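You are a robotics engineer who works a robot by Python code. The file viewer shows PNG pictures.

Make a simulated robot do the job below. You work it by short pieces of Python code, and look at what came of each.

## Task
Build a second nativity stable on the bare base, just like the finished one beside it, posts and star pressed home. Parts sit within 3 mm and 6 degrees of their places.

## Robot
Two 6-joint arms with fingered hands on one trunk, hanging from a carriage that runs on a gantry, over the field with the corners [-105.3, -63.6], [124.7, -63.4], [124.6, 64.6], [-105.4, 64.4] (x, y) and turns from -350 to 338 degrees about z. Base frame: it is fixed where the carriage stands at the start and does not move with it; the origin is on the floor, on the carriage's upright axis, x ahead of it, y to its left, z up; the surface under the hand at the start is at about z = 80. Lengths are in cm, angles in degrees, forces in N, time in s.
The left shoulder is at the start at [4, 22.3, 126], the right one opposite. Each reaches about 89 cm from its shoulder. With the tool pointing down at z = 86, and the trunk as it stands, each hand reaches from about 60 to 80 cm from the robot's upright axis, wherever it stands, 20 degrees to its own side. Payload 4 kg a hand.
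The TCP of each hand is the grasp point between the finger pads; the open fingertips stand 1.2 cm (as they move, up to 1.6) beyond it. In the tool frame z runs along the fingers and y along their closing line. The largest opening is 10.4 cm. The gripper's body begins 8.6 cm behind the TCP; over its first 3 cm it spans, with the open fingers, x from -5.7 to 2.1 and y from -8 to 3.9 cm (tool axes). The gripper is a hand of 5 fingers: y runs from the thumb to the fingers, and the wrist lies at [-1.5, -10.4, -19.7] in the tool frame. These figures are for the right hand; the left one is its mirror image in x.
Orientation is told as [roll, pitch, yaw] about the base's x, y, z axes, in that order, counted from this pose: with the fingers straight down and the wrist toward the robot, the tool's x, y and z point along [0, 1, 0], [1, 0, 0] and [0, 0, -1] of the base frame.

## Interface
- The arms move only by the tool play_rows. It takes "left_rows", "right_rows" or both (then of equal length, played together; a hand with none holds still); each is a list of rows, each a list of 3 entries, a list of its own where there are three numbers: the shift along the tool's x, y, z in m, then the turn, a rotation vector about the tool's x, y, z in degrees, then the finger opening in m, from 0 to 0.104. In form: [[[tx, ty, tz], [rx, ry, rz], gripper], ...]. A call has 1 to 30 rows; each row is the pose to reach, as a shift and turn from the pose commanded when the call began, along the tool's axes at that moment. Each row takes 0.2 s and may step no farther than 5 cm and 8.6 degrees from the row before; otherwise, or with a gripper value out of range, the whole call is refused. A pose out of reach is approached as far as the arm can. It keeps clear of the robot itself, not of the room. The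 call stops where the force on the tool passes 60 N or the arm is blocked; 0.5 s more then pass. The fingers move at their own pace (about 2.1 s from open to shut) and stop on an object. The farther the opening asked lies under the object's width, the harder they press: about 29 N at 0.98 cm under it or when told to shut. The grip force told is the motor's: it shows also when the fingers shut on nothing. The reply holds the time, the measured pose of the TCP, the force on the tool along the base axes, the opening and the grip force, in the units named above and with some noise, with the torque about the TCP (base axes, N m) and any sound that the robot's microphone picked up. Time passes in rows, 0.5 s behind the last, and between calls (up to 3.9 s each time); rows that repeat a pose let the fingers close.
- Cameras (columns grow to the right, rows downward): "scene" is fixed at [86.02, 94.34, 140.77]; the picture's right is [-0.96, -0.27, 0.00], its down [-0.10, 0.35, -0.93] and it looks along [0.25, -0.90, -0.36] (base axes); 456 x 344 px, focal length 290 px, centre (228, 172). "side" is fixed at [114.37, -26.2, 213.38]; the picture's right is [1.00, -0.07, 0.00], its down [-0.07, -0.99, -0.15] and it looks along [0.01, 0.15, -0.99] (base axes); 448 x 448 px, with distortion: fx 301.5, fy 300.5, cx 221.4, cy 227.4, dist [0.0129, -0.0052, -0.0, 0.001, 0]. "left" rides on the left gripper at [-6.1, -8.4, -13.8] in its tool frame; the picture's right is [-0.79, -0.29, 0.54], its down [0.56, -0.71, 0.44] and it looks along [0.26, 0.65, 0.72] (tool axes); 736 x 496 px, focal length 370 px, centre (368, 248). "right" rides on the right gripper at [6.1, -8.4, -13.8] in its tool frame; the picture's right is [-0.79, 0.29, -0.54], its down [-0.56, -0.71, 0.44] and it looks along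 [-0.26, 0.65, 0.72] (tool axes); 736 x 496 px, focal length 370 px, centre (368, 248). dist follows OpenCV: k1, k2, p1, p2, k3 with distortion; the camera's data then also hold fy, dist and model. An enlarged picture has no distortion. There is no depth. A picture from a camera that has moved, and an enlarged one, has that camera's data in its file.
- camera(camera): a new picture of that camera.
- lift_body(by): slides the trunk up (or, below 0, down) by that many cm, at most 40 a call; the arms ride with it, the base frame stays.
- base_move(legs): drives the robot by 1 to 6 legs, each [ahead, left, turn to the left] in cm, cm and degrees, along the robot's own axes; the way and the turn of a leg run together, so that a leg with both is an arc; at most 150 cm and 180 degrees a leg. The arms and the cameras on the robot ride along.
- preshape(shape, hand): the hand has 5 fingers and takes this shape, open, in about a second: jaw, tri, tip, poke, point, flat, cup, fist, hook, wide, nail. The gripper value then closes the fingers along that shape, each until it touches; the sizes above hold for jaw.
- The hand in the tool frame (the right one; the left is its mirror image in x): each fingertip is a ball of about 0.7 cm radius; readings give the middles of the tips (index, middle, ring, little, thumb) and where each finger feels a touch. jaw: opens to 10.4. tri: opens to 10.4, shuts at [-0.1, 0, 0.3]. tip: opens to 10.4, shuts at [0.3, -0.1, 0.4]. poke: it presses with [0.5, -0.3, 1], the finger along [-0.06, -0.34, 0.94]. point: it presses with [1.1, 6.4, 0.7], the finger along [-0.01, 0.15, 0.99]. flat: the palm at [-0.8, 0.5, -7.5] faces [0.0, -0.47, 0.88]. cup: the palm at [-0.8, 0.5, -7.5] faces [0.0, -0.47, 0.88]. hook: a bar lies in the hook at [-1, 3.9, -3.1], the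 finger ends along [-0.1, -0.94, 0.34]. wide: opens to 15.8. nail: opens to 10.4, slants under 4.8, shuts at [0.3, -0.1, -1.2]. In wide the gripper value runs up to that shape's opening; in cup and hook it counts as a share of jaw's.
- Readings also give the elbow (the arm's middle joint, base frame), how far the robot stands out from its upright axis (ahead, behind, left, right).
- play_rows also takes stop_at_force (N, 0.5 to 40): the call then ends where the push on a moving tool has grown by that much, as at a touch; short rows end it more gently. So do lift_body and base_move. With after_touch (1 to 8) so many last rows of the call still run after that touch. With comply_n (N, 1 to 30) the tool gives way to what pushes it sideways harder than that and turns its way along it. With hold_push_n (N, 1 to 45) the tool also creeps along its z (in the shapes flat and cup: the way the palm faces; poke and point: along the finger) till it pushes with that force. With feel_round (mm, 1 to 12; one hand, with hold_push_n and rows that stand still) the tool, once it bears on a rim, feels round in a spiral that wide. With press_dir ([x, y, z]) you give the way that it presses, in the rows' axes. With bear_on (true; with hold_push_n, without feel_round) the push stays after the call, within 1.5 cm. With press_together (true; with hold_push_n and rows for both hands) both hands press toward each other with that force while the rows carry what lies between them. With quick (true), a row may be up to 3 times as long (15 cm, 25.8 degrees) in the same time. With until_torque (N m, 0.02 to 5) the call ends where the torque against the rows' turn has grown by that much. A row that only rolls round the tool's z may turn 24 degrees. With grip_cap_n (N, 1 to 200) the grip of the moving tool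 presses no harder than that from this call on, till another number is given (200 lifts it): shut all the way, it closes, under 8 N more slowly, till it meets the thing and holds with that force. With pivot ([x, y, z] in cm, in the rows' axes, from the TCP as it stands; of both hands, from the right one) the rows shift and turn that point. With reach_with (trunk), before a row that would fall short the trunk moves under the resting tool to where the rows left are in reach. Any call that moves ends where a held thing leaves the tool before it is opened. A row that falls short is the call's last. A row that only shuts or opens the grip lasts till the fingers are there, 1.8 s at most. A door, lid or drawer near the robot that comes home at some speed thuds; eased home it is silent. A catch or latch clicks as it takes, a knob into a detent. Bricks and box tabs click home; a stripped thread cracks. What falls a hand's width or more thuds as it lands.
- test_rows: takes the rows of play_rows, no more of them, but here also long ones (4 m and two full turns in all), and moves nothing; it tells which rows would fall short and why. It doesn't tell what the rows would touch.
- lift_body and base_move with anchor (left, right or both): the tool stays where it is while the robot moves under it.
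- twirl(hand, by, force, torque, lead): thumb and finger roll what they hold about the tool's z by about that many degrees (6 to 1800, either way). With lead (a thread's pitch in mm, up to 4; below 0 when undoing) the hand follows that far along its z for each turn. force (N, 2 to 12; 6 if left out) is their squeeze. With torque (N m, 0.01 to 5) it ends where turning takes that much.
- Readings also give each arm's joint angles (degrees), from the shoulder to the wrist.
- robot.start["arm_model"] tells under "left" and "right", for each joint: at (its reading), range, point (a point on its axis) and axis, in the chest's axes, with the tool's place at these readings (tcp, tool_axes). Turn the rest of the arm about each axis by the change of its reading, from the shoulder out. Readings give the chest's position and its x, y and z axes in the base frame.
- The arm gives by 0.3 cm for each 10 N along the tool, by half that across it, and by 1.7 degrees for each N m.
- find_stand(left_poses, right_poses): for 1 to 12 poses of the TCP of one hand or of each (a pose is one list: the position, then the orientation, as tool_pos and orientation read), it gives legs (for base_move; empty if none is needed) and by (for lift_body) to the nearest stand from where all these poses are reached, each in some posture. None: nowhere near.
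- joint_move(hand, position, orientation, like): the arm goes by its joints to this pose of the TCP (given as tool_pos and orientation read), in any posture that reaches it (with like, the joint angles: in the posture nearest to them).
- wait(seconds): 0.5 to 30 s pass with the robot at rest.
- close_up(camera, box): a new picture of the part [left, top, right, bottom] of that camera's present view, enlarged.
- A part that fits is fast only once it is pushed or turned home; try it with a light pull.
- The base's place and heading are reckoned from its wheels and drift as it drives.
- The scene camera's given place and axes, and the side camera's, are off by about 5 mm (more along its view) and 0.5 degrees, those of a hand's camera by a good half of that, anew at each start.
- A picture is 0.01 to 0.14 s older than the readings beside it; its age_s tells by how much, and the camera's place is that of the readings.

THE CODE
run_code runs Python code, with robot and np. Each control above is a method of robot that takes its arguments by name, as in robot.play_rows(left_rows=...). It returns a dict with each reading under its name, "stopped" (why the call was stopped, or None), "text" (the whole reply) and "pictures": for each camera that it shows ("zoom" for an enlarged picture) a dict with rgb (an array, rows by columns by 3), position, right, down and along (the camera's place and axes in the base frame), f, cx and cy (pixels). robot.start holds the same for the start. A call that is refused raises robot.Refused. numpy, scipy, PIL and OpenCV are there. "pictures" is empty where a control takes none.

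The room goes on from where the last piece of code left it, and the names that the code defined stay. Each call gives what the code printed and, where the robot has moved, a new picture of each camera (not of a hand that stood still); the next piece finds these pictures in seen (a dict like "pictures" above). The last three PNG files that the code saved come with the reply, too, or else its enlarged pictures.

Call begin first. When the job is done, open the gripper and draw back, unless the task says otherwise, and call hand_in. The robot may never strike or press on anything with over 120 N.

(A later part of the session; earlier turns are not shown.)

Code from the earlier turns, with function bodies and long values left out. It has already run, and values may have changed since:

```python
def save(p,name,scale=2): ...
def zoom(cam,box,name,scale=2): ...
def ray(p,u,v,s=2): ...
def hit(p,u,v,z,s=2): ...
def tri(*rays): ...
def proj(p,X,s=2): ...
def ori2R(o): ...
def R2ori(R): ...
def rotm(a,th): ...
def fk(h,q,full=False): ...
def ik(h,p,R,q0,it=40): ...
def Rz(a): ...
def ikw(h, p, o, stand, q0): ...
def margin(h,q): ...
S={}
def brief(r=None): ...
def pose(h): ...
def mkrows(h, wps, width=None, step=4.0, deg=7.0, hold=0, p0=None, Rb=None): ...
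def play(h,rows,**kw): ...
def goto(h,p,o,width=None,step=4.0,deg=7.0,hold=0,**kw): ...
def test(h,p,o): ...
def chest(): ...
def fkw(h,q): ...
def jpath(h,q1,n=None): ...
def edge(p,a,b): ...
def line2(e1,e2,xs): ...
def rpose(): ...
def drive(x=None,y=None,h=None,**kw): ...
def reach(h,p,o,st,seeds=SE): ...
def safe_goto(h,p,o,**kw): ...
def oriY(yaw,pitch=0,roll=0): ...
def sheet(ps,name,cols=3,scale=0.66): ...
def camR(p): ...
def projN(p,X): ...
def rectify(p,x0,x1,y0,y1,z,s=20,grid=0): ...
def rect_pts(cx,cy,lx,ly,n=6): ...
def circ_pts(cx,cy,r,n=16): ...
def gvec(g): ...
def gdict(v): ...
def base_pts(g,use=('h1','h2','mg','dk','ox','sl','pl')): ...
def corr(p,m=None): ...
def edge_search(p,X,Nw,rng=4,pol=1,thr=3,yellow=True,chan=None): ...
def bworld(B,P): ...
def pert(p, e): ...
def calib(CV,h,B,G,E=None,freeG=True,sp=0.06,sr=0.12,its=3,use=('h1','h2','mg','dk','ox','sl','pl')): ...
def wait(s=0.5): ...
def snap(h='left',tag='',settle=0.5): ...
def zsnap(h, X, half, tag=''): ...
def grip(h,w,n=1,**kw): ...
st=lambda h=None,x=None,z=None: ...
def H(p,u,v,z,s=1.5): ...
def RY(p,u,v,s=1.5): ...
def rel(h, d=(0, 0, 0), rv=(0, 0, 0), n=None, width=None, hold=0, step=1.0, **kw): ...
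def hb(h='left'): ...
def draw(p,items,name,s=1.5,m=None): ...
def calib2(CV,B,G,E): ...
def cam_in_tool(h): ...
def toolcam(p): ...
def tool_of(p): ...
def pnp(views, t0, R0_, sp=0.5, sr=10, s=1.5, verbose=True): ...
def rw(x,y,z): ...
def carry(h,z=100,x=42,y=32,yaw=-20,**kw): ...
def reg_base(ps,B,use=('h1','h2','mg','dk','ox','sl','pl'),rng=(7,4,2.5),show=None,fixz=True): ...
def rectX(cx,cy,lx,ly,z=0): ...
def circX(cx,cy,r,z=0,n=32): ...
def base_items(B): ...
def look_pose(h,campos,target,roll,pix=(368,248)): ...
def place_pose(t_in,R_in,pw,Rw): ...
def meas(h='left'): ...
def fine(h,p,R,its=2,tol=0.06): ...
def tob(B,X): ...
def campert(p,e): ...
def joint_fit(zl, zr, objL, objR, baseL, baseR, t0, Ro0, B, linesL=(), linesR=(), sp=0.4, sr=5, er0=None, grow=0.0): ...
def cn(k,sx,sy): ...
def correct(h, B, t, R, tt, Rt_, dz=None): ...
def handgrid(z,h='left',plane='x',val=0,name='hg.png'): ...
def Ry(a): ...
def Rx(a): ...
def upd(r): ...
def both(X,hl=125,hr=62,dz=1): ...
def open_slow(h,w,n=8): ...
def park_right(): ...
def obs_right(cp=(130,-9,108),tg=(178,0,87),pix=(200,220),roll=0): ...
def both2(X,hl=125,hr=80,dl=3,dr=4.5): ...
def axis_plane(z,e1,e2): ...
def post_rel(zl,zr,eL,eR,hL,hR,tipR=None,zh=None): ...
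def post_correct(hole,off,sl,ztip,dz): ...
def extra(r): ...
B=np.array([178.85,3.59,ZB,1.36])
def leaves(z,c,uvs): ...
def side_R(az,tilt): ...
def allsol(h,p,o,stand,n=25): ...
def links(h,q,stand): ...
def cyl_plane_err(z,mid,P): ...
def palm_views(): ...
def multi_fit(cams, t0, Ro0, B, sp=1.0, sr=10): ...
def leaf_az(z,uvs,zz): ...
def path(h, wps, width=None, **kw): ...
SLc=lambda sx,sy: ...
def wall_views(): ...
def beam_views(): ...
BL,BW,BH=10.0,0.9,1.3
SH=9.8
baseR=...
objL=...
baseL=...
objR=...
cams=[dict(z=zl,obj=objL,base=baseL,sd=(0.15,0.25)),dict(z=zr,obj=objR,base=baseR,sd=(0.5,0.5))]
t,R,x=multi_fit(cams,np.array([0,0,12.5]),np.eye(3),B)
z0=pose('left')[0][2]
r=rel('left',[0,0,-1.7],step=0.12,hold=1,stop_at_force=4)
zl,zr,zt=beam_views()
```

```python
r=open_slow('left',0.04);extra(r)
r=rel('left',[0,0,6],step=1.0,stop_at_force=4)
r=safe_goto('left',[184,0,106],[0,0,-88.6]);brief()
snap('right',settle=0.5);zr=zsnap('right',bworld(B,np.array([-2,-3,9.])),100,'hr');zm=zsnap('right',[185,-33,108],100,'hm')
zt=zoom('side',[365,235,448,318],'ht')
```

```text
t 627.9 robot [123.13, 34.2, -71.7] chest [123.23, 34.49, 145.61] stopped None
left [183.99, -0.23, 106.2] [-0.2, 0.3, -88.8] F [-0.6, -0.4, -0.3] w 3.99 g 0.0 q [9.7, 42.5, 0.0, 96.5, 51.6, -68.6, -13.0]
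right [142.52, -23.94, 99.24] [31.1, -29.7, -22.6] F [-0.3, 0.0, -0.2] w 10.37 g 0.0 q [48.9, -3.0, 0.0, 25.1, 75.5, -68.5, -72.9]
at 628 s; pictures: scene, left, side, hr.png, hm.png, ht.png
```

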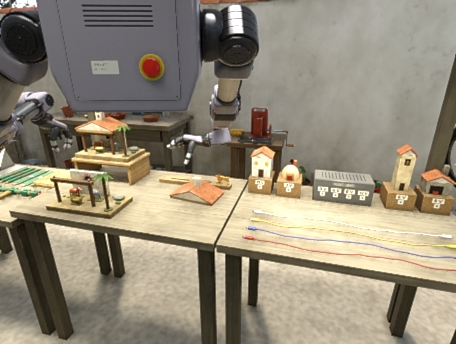

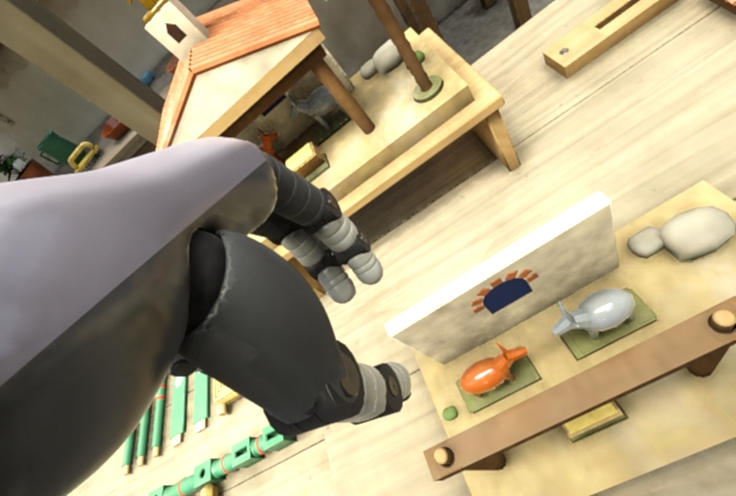

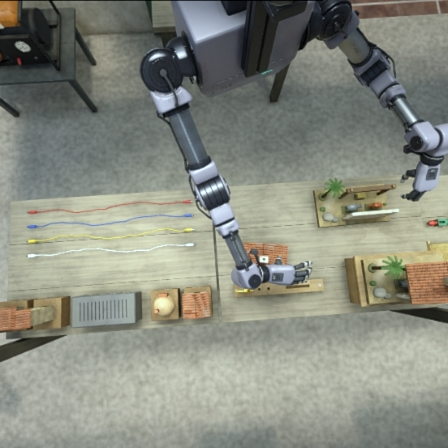

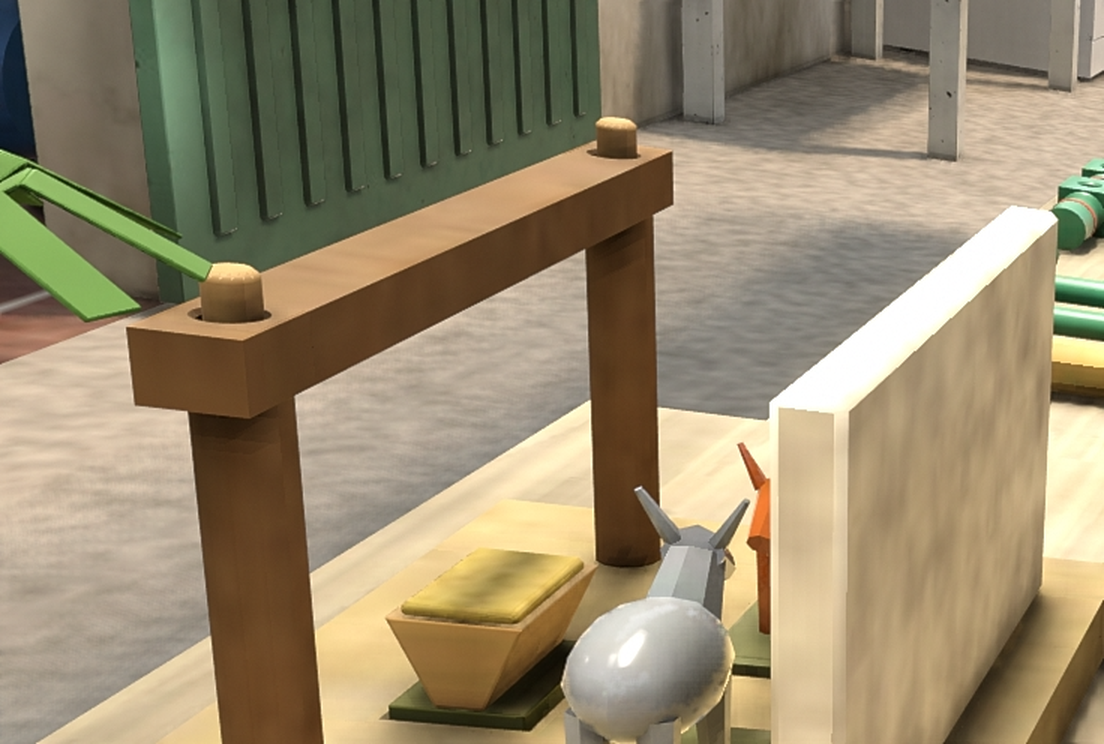

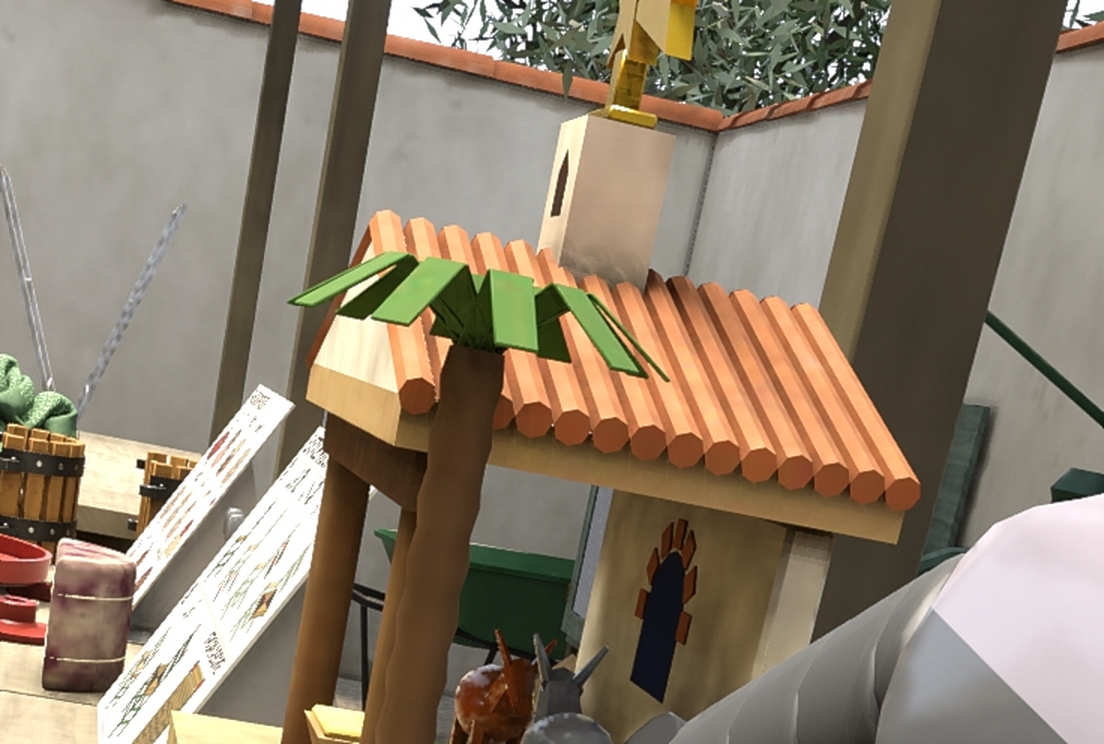

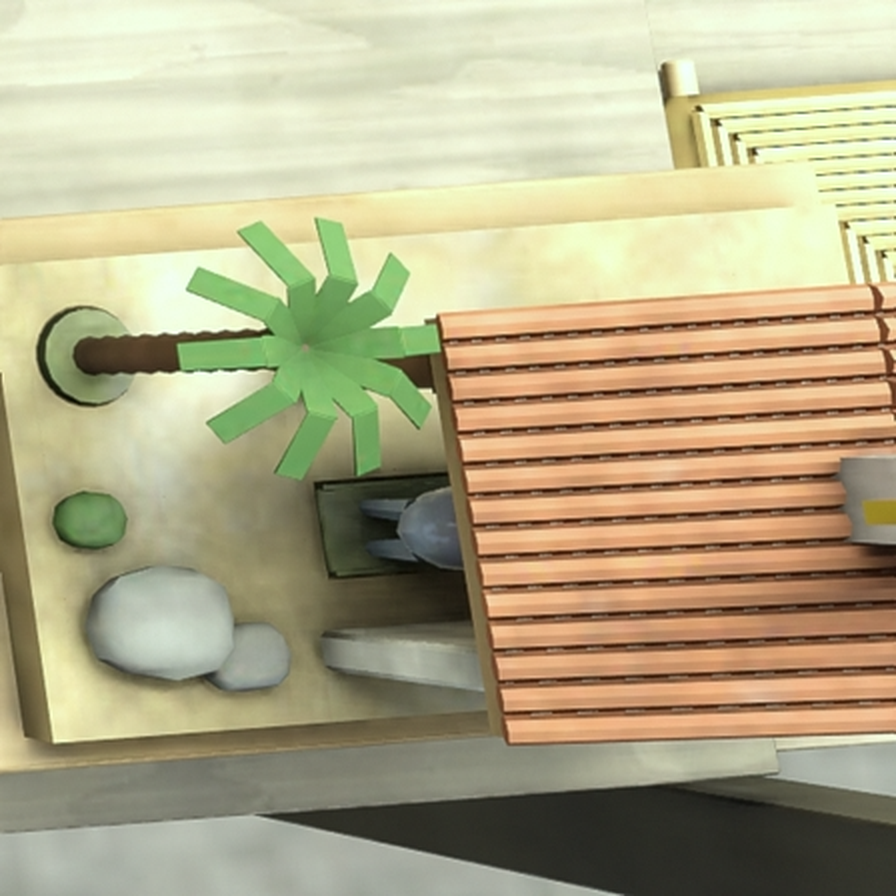

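```python
r=park_right()
for hd in (-135,-125,-115,-105):
  for x_ in (123.2,114):
    s_=[x_,34.5,hd,145.6];out=[]
    for p,o in [((132.7,-21.7,87.5),[0,0,-187]),((132.7,-21.7,108),[0,0,-187]),((137,-15,98),[0,0,-187])]:
        q=reach('left',p,o,s_);out.append(None if q is None else np.round(q[[0,1,3,4,5,6]]).astype(int).tolist())
    print(hd,x_,out)
for hd in (-80,-72,-62,-52,-42):
    s_=[123.2,34.5,hd,145.6];out=[]
    for p,o in [((179,-1.6,100.3),[0,0,1.4]),((179,-1.6,108),[0,0,1.4]),((179,-1.6,104),[0,0,-88.6]),((179,-1.6,112),[0,0,-88.6])]:
        q=reach('left',p,o,s_);out.append(None if q is None else np.round(q[[0,1,3,4,5,6]]).astype(int).tolist())
    print(hd,out)
print([ (j.get('range')) for j in robot.start['arm_model']['left']['joints']] if 'joints' in robot.start['arm_model']['left'] else robot.start['arm_model']['left'].keys())
```

```text
-135 123.2 [[-16, 47, 87, 84, -54, -71], None, None]
-135 114 [[-26, 58, 81, 106, -49, -87], None, None]
-125 123.2 [[1, 33, 81, 68, -71, -75], [-8, 64, 113, 89, -66, -46], [-27, 63, 114, 86, -50, -55]]
-125 114 [[-5, 44, 78, 83, -67, -83], None, None]
-115 123.2 [[15, 19, 72, 55, -81, -82], [15, 33, 106, 69, -97, -52], [-4, 36, 108, 69, -82, -60]]
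-115 114 [[11, 30, 70, 67, -80, -87], [6, 53, 104, 86, -85, -58], [-14, 56, 104, 88, -68, -69]]
-105 123.2 [[27, 8, 58, 44, -84, -90], [27, 12, 96, 52, -110, -63], [10, 17, 100, 55, -99, -70]]
-105 114 [[25, 17, 57, 53, -86, -95], [23, 28, 95, 67, -106, -64], [6, 33, 97, 70, -93, -73]]
-80 [[9, 18, 92, -19, -93, 77], [12, 21, 101, -16, -105, 73], [-11, 56, 107, 50, -52, 7], None]
-72 [[17, 7, 83, -28, -88, 70], [21, 8, 92, -28, -99, 63], [8, 35, 101, 42, -70, -10], [11, 42, 109, 47, -78, -3]]
-62 [[25, -5, 72, -38, -81, 66], [29, -5, 81, -38, -91, 58], [22, 16, 91, 32, -79, -25], [26, 18, 99, 33, -90, -19]]
-52 [[32, -14, 59, -45, -74, 65], [34, -16, 69, -45, -84, 57], [31, 1, 79, 23, -80, -35], [36, 2, 87, 23, -92, -30]]
-42 [[39, -23, 42, -52, -67, 69], None, [40, -10, 65, 17, -77, -42], [43, -11, 74, 15, -88, -38]]
dict_keys(['at', 'range', 'point', 'axis', 'slides', 'tcp', 'tool_axes'])
at 630 s; pictures: scene, right, side
```

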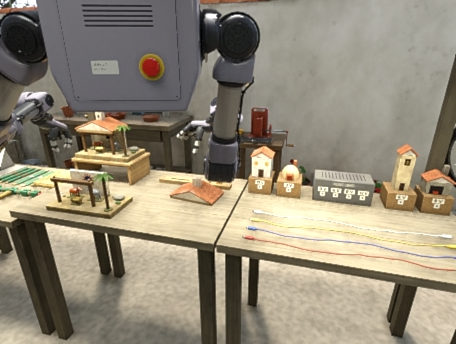

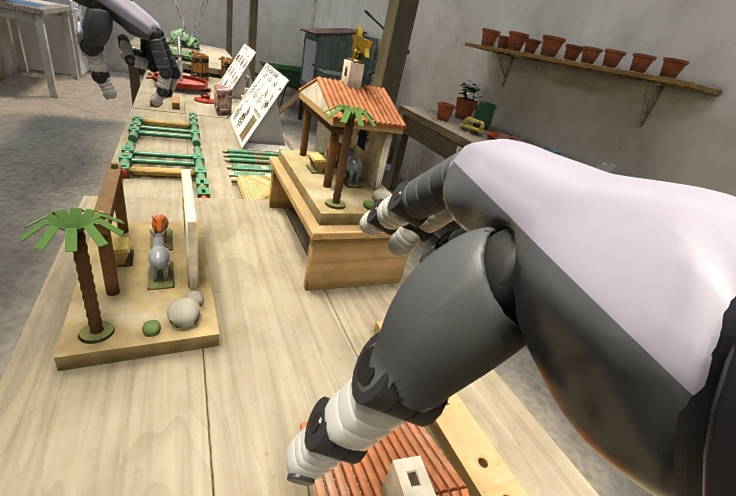

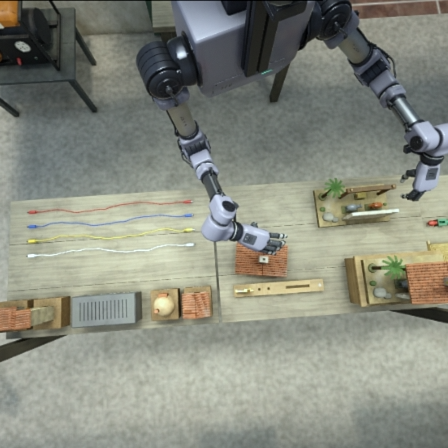

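```python
r=safe_goto('left',rw(50,30,110),[0,0,rpose()[2]-20]);
r=drive(h=-115);brief()
r=safe_goto('left',[134,-22,106],[0,0,-160])
r=safe_goto('left',[138,-27,98],[0,0,-187],width=0.065);brief()
snap();za=zsnap('left',[132.7,-21.7,85],260,'a')
```

```text
drive -> [ 123.24   34.48 -114.86] None
t 634.0 robot [123.15, 34.39, -115.1] chest [123.24, 34.48, 145.61] stopped None
left [129.59, -23.54, 109.98] [0.4, -0.1, -134.7] F [0.9, -0.3, -0.1] w 3.99 g 0.0 q [10.2, 17.2, 0.0, 118.1, 27.0, -90.1, -8.0]
right [97.71, -6.67, 108.03] [28.2, -20.3, -79.8] F [0.1, 0.1, 0.5] w 10.37 g 0.1 q [6.3, -6.0, 0.0, 113.1, 46.4, -82.2, -21.7]
t 636.5 robot [123.15, 34.39, -115.1] chest [123.24, 34.48, 145.61] stopped None
left [137.97, -27.13, 97.88] [0.2, -0.3, 173.1] F [0.7, -0.3, 0.1] w 6.43 g 0.0 q [20.5, 30.4, 0.0, 77.0, 65.0, -90.5, -75.7]
right [97.7, -6.67, 108.04] [28.2, -20.3, -79.8] F [0.7, -0.3, -0.6] w 10.37 g 0.0 q [6.3, -6.0, 0.0, 113.1, 46.3, -82.2, -21.7]
at 637 s; pictures: scene, right, left, side, a.png
```

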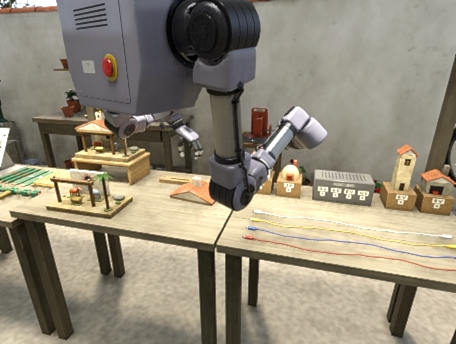

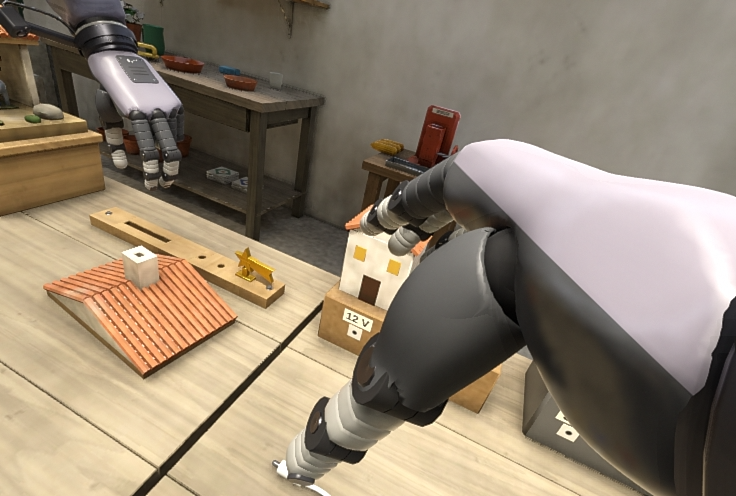

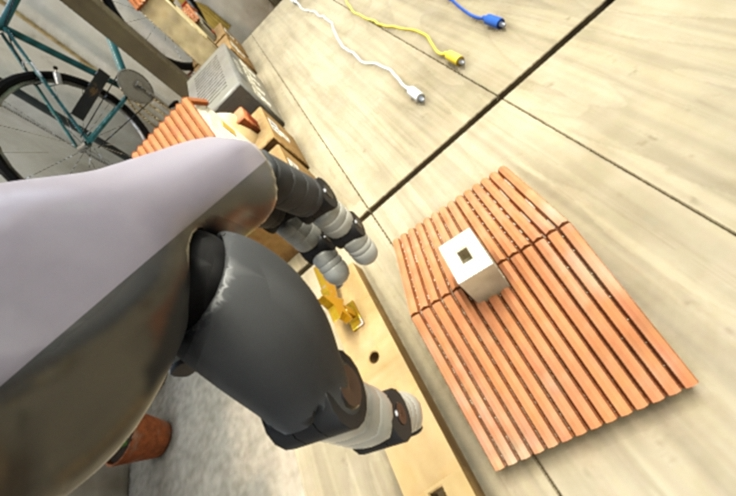

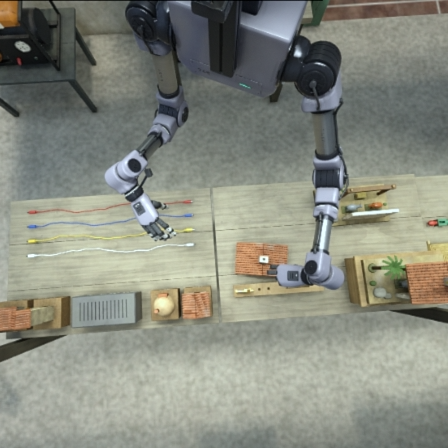

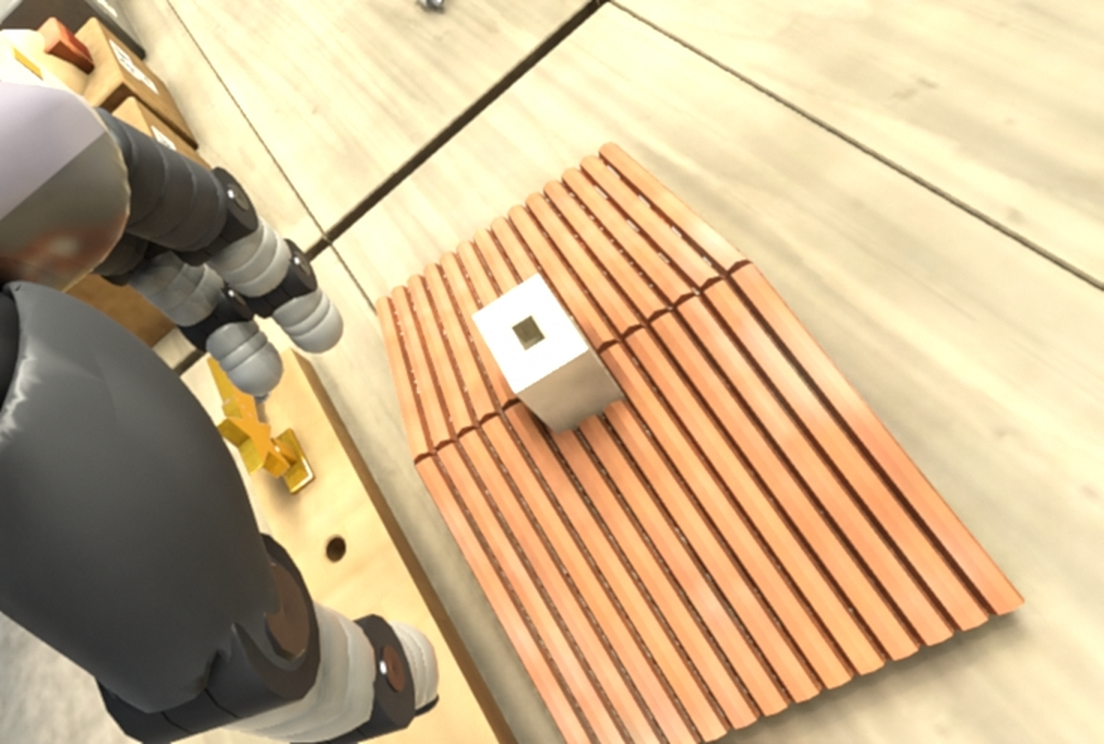

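```python
r=safe_goto('left',[133,-38,98],[0,0,-187]);brief()
snap();zb=zsnap('left',[132.7,-21.7,85],200,'b');snap('right',settle=0);zc=zsnap('right',[132.7,-21.7,84],110,'c')
```

```text
SKIP [133, -38, 98] [0, 0, -187] left hand would fall short: row 1 (row 1: the arm is stretched; short by 1.9 cm and 0.0 degrees; the last pose is in reach with the trunk moved by -5.0 cm; with reach_with the robot looks for a place 
t 637.0 robot [123.15, 34.39, -115.1] chest [123.23, 34.48, 145.61] stopped None
left [138.17, -27.13, 97.88] [0.3, 0.0, 173.1] F [0.4, -0.1, -0.2] w 6.43 g 0.0 q [20.3, 30.5, 0.0, 77.4, 64.9, -90.4, -75.4]
right [97.68, -6.66, 108.04] [28.1, -20.4, -79.8] F [0.5, 1.1, -0.4] w 10.37 g 0.1 q [6.4, -6.0, 0.0, 113.1, 46.4, -82.2, -21.7]
at 637 s; pictures: scene, side, b.png, c.png
```

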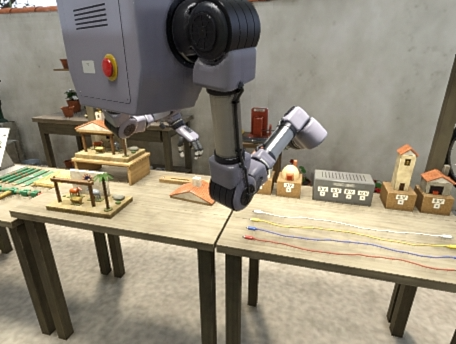

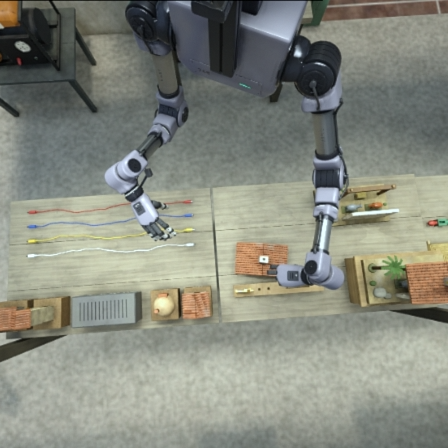

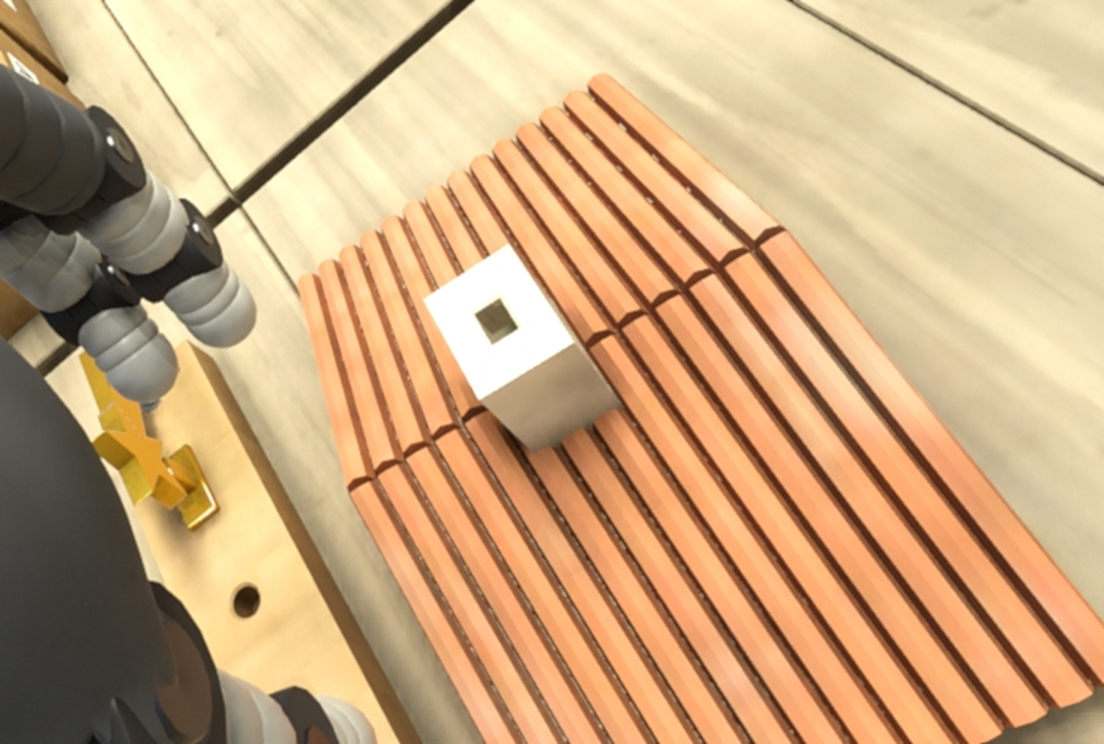

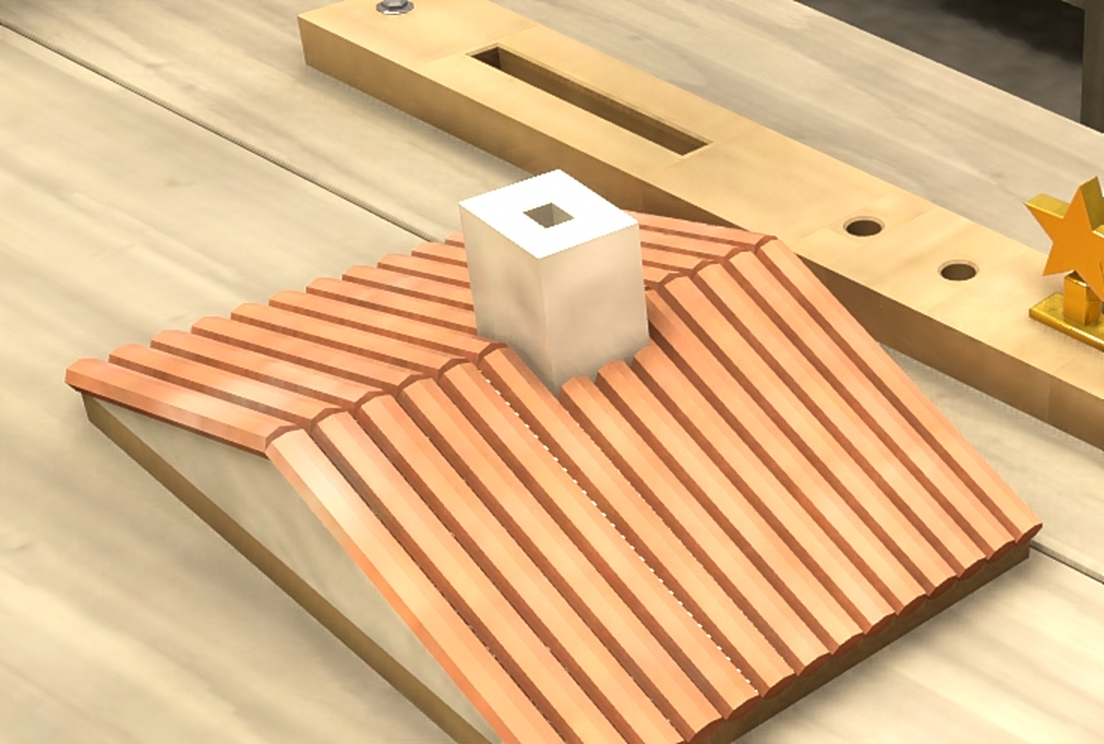

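```python
P={}
for k,a,b in [('A',(510,245),(540,257)),('B',(424,298),(638,222)),('C',(479,400),(560,169)),('D',(576,340),(458,203)),('hole',(496,320),(548,214)),('r+',(788,231),(266,450)),('r-',(348,487),(776,238))]:
    P[k],e=tri(RY(zb,*a),RY(zc,*b));print(k,np.round(P[k],2),e)
P['e++'],e=tri(RY(za,1024,602),RY(zc,66,376));print(P['e++'],e)
P['e--'],e=tri(RY(za,376,300),RY(zc,1042,526));print(P['e--'],e)
print(H(zc,88,421,80.05),H(zc,1029,558,80.05))
for a,b in [('A','D'),('B','C'),('B','A'),('C','D'),('r-','r+')]:
    d=P[b]-P[a];print(a,b,np.round(np.linalg.norm(d),2),np.round(np.degrees(np.arctan2(d[1],d[0])),1))
print((P['r+']+P['r-'])/2,(P['e++']+P['e--'])/2,np.mean([P[k] for k in 'ABCD'],0))
```

```text
A [131.22 -20.52  89.05] [0.05, 0.05]
B [130.83 -23.05  89.06] [0.02, 0.02]
C [134.22 -23.55  89.03] [0.03, 0.03]
D [134.55 -20.9   89.05] [0.05, 0.05]
hole [132.72 -21.99  89.  ] [0.02, 0.02]
r+ [133.68 -14.91  85.25] [0.05, 0.05]
r- [131.83 -28.34  85.54] [0.01, 0.01]
[144.76 -16.44  81.2 ] [0.08, 0.08]
[120.64 -26.77  81.4 ] [0.03, 0.03]
[144.03 -16.4   80.05] [120.99 -26.73  80.05]
A D 3.35 -6.6
B C 3.43 -8.4
B A 2.56 81.3
C D 2.67 83.0
r- r+ 13.55 82.2
[132.75 -21.62  85.39] [132.7  -21.61  81.3 ] [132.71 -22.01  89.05]
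at 637 s; pictures: none, as the robot has not moved
```

```python
ry=-187.8;gp=np.array([132.68,-21.8,87.5])
r=safe_goto('left',gp+[0,0,7],[0,0,ry],step=2,width=0.06)
fine('left',gp+[0,0,4],ori2R([0,0,ry]))
p=pose('left')[0]
r=rel('left',gp-p,step=0.8,stop_at_force=3);brief()
snap();zl=zsnap('left',gp+[0,0,0],200,'hl');snap('right',settle=0);zr=zsnap('right',gp,80,'hr')
```

```text
fine err [0.   0.17 0.11] [ 0.29 -0.12  0.02]
t 644.1 robot [123.15, 34.39, -115.1] chest [123.23, 34.47, 145.61] stopped None
left [132.61, -21.8, 87.56] [0.3, -0.1, 172.2] F [-0.8, -0.4, -0.2] w 5.98 g 0.0 q [15.2, 19.0, 0.0, 71.8, 54.9, -81.4, -82.4]
right [97.69, -6.67, 108.04] [28.1, -20.4, -79.8] F [0.6, -0.1, -0.7] w 10.37 g 0.1 q [6.4, -6.0, 0.0, 113.1, 46.4, -82.2, -21.7]
at 645 s; pictures: scene, left, side, hl.png, hr.png
```

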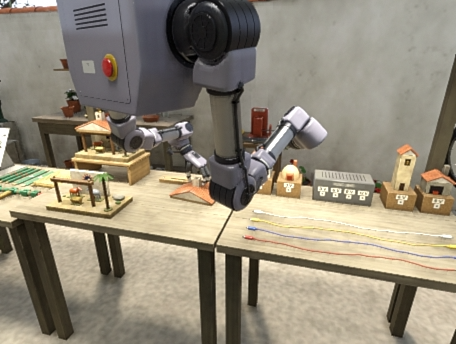

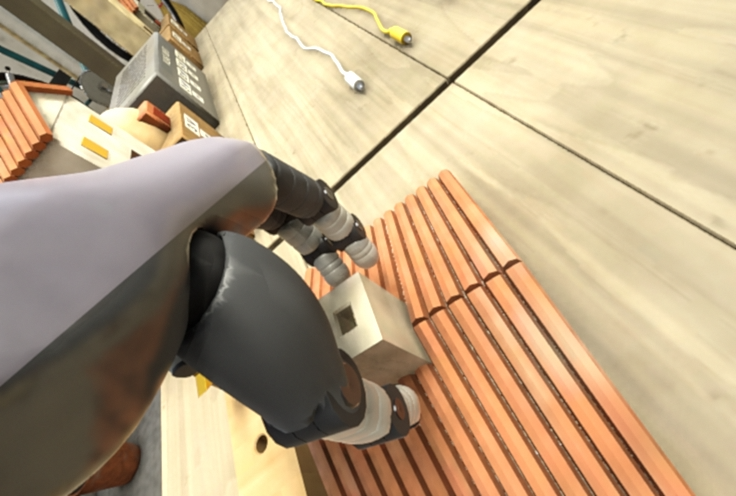

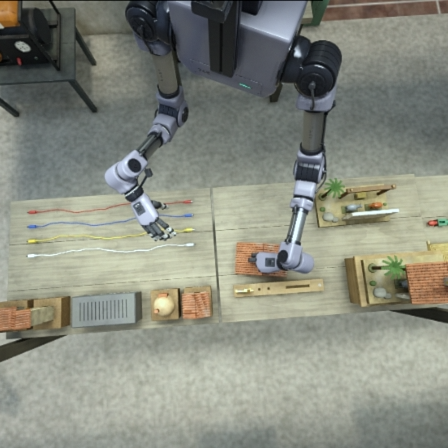

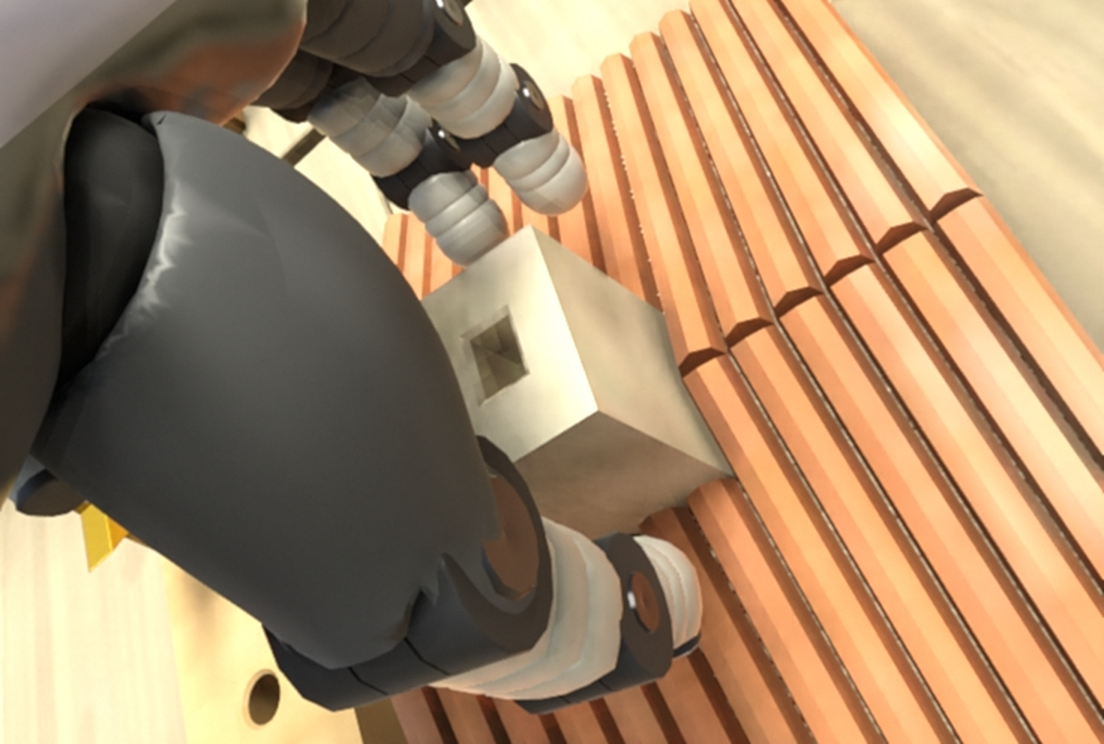

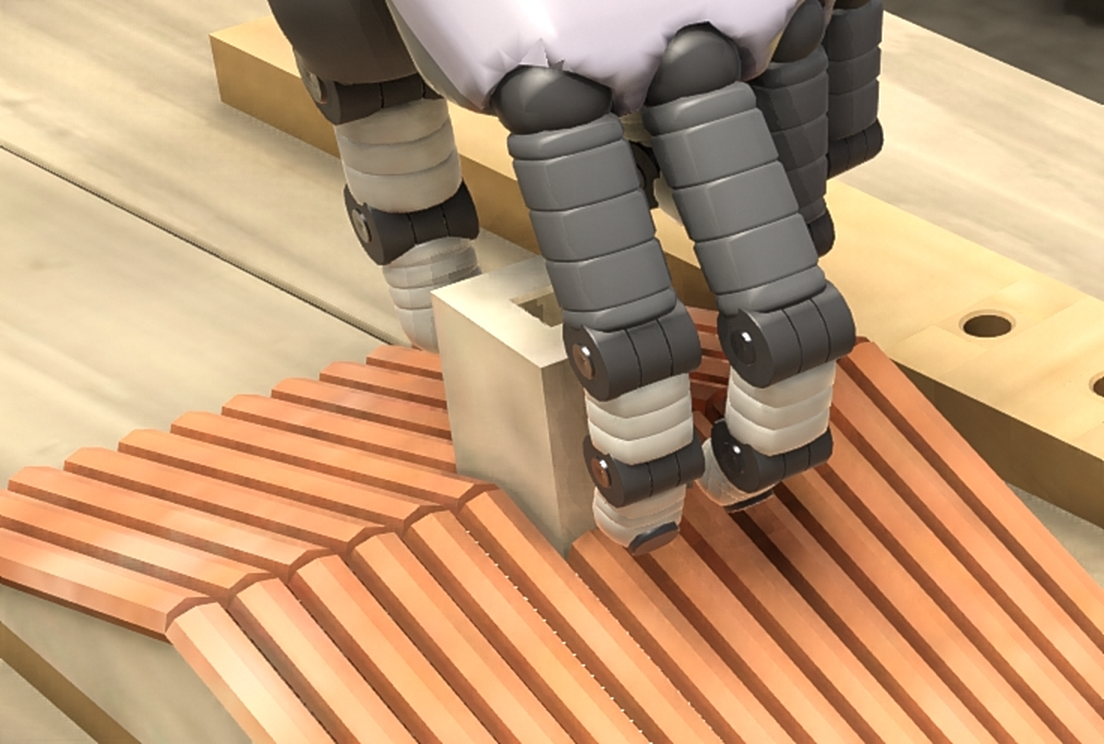

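```python
p,Rr=pose('left')
for uv in [(528,225),(599,412),(494,355)]:
    X=H(zl,*uv,89.05);print(np.round(X,2),np.round(Rr.T@(X-p),2))
print(S['left_fingertips'])
```

```text
[131.26 -20.47  89.05] [-1.1   1.51 -1.5 ]
[134.67 -20.87  89.05] [-1.17 -1.92 -1.51]
[132.78 -21.92  89.05] [ 0.14 -0.2  -1.5 ]
[[-0.86, 3.67, 0.36], [1.15, 3.63, 0.44], [2.57, -0.76, -5.43], [4.21, -1.02, -6.15], [-0.07, -3.79, 0.3]]
at 645 s; pictures: none, as the robot has not moved
```

```python
r=rel('left',[0.12,0,0])
r=grip('left',0.0,n=10,grip_cap_n=20);r=wait(0.5);print([l for l in r['text'].split('\n') if l.startswith('left_')])
snap();zl0=zsnap('left',gp+[0,3,-3],300,'a')
r=rel('left',[0,0,2.5],step=0.25);extra(r);r=wait(1);print([l for l in r['text'].split('\n') if l.startswith('left_')])
snap();zl=zsnap('left',gp+[0,3,-0.5],300,'hl');snap('right',settle=0);zr=zsnap('right',gp+[0,0,-2],130,'hr')
```

```text
['left_tool_pos: [132.68, -21.66, 87.53]', 'left_orientation: [0.3, -0.1, 172.2]', 'left_wrist_force: [-1.6, 0.4, 0.2]', 'left_mean force: [-1.49, -0.81, -0.14]', 'left_torque: [-0.03, -0.02, -0.01]', 'left_width: 2.67', 'left_grip_force: 20.1', 'left_shape: tri', 'left_fingertips: [[-0.68, 2.01, 0.38], [1.02, 2.03, 0.43], [2.68, -0.54, -6.5], [4.26, -0.74, -7.02], [0.01, -2.38, 0.38]]', 'left_touch: [[-0.69, 1.61, 0.44], [1.06, 1.58, 0.47], -, -, [0.05, -1.78, 0.27]]', 'left_joint angles: [15.1, 19.2, 0.0, 71.8, 55.2, -81.4, -82.6]', 'left_elbow: [147.27, 6.18, 115.16]']
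['left_tool_pos: [132.84, -21.62, 90.11]', 'left_orientation: [0.3, -0.1, 172.2]', 'left_wrist_force: [-0.3, 0.3, -4.4]', 'left_mean force: [0.12, 0.08, -4.33]', 'left_torque: [-0.02, -0.02, -0.02]', 'left_width: 2.61', 'left_grip_force: 19.7', 'left_shape: tri', 'left_fingertips: [[-0.68, 2.01, 0.38], [1.02, 2.03, 0.43], [2.68, -0.54, -6.5], [4.26, -0.74, -7.02], [0.01, -2.38, 0.38]]', 'left_touch: [[-0.7, 1.67, 0.33], [1.03, 1.61, 0.35], -, -, [0.04, -1.79, 0.29]]', 'left_joint angles: [13.6, 20.6, 0.0, 78.1, 56.1, -84.1, -78.4]', 'left_elbow: [148.28, 6.62, 115.05]']
at 654 s; pictures: scene, left, side, a.png, hl.png, hr.png
```

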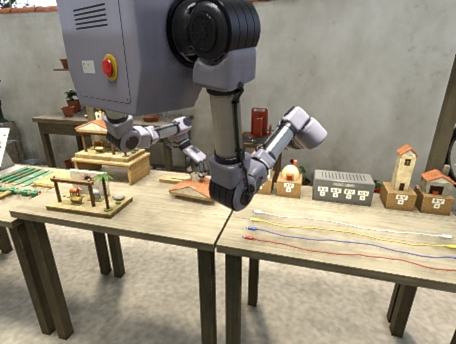

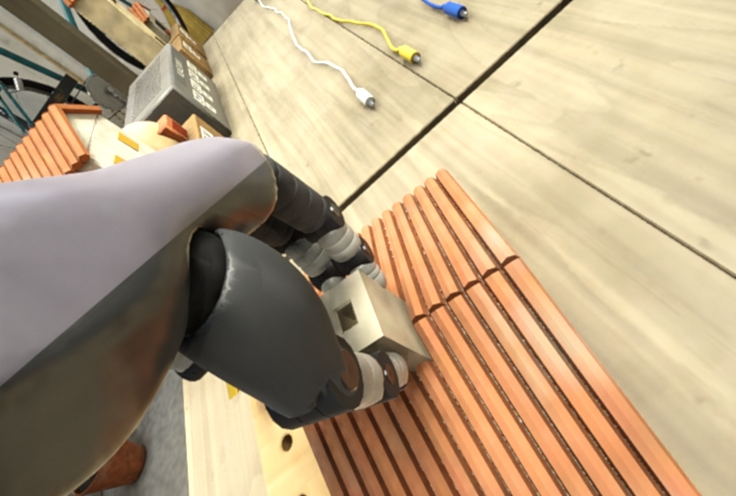

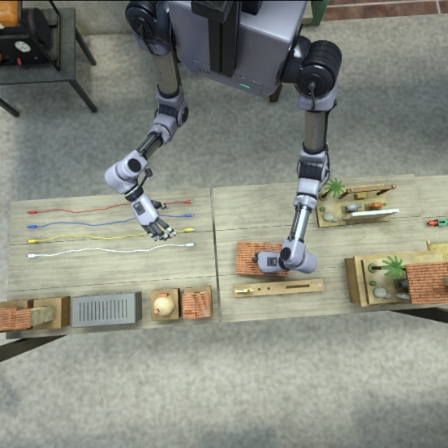

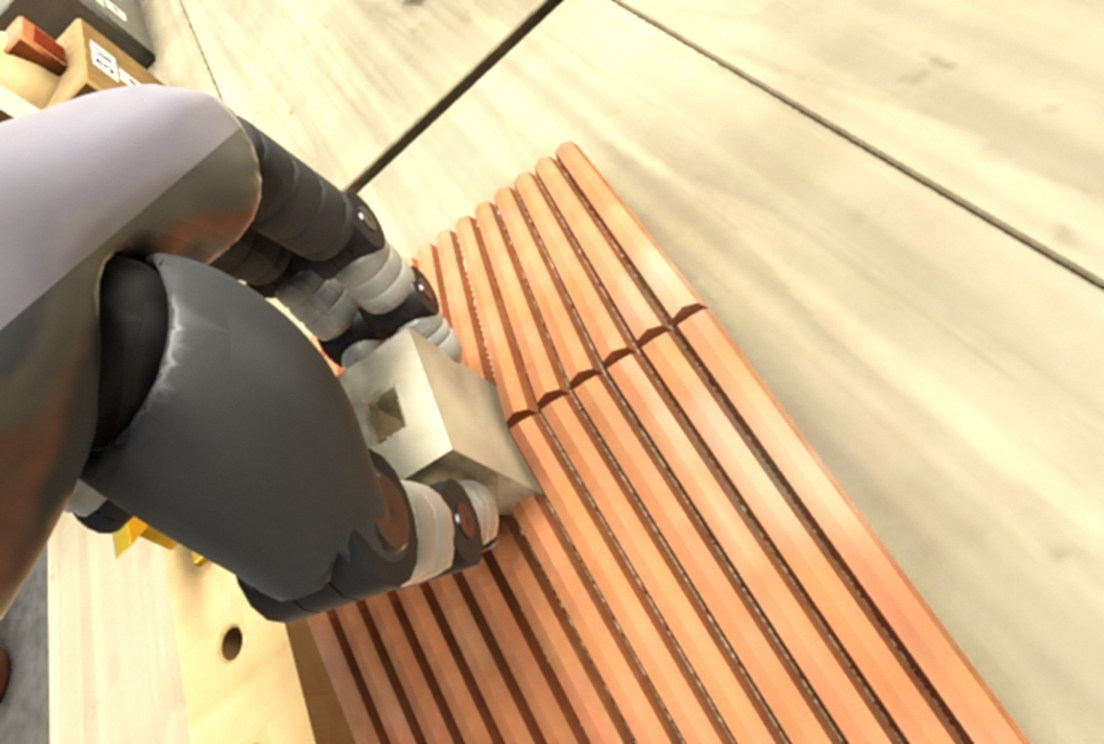

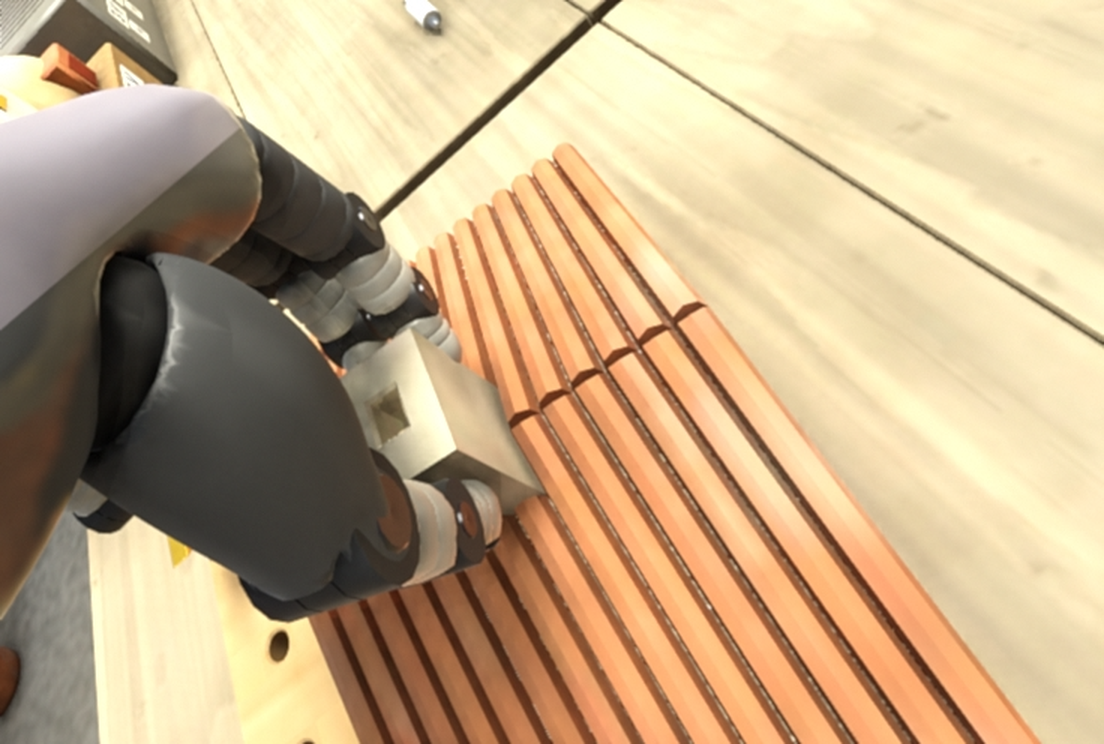

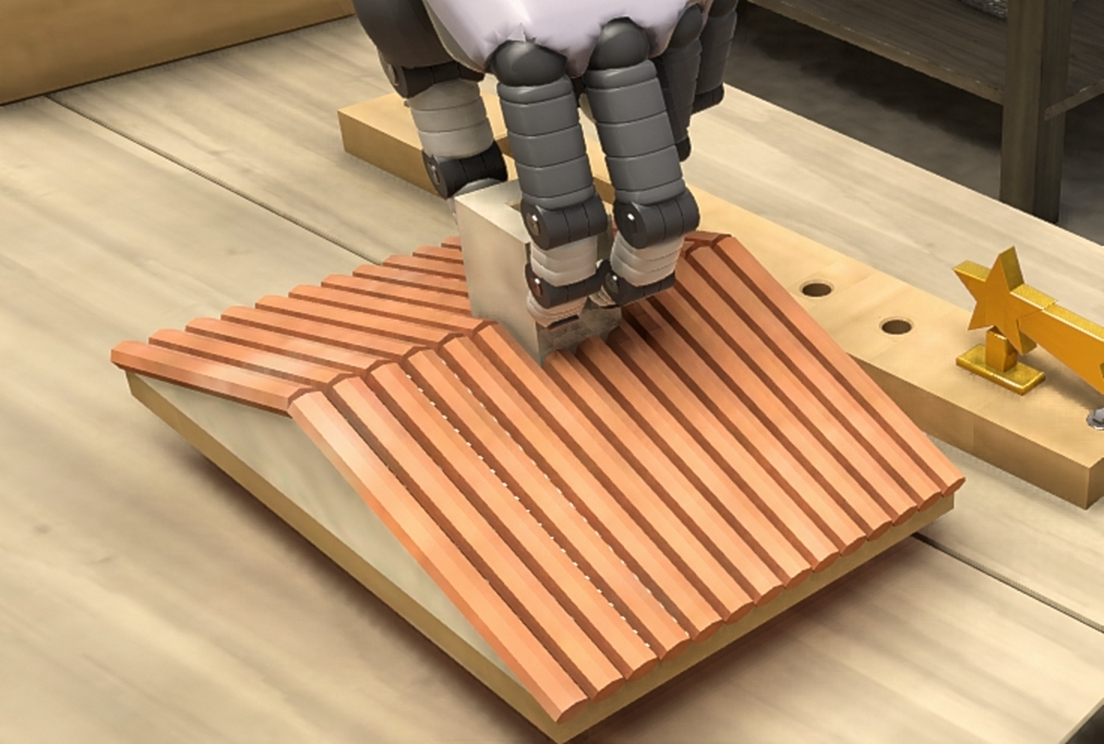

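```python
r=safe_goto('left',[133,-20.5,100],[0,0,-187.8],step=1.2)
r=safe_goto('left',[131,-23,109],[0,0,-165],step=1.2,deg=3)
r=safe_goto('left',[128,-25,112],[0,0,-120],step=1.2,deg=3);brief()
r=drive(h=-90);brief()
for z_ in (120,124,128): print(z_,test('left',[150,-18,z_],[0,0,-60])[:120])
snap();zl=zsnap('left',pose('left')[0]+[-3,0,-3],300,'hl')
```

```text
t 662.0 robot [123.15, 34.39, -115.1] chest [123.23, 34.5, 145.61] stopped None
left [127.91, -25.0, 112.05] [-0.1, -0.2, -120.1] F [0.7, 0.2, -4.2] w 2.53 g 19.5 q [15.6, 7.8, 0.0, 116.2, 10.5, -94.3, -0.4]
right [97.77, -6.78, 108.09] [28.1, -20.4, -79.8] F [-0.2, -0.7, 0.9] w 10.37 g 0.2 q [6.4, -6.0, 0.0, 113.1, 46.4, -82.2, -21.7]
drive -> [123.2   34.49 -89.7 ] None
t 663.8 robot [123.03, 34.44, -89.5] chest [123.2, 34.49, 145.61] stopped None
left [152.65, -17.44, 112.13] [-0.1, -0.2, -95.1] F [0.0, -0.6, -5.0] w 2.53 g 19.8 q [15.6, 7.8, 0.0, 116.2, 10.5, -94.3, -0.4]
right [117.51, -13.79, 107.99] [28.1, -20.3, -54.6] F [-0.2, -0.5, 0.1] w 10.37 g 0.0 q [6.4, -6.0, 0.0, 113.1, 46.3, -82.2, -21.7]
120 every row is in reach
left fingertips at the last pose, as now bent (base frame): [[150.4, -20.0, 119.6], [151.9, -19.1,
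124 every row is in reach
left fingertips at the last pose, as now bent (base frame): [[150.4, -20.0, 123.6], [151.9, -19.1,
128 every row is in reach
left fingertips at the last pose, as now bent (base frame): [[150.4, -20.0, 127.6], [151.9, -19.1,
at 664 s; pictures: scene, right, left, side, hl.png
```

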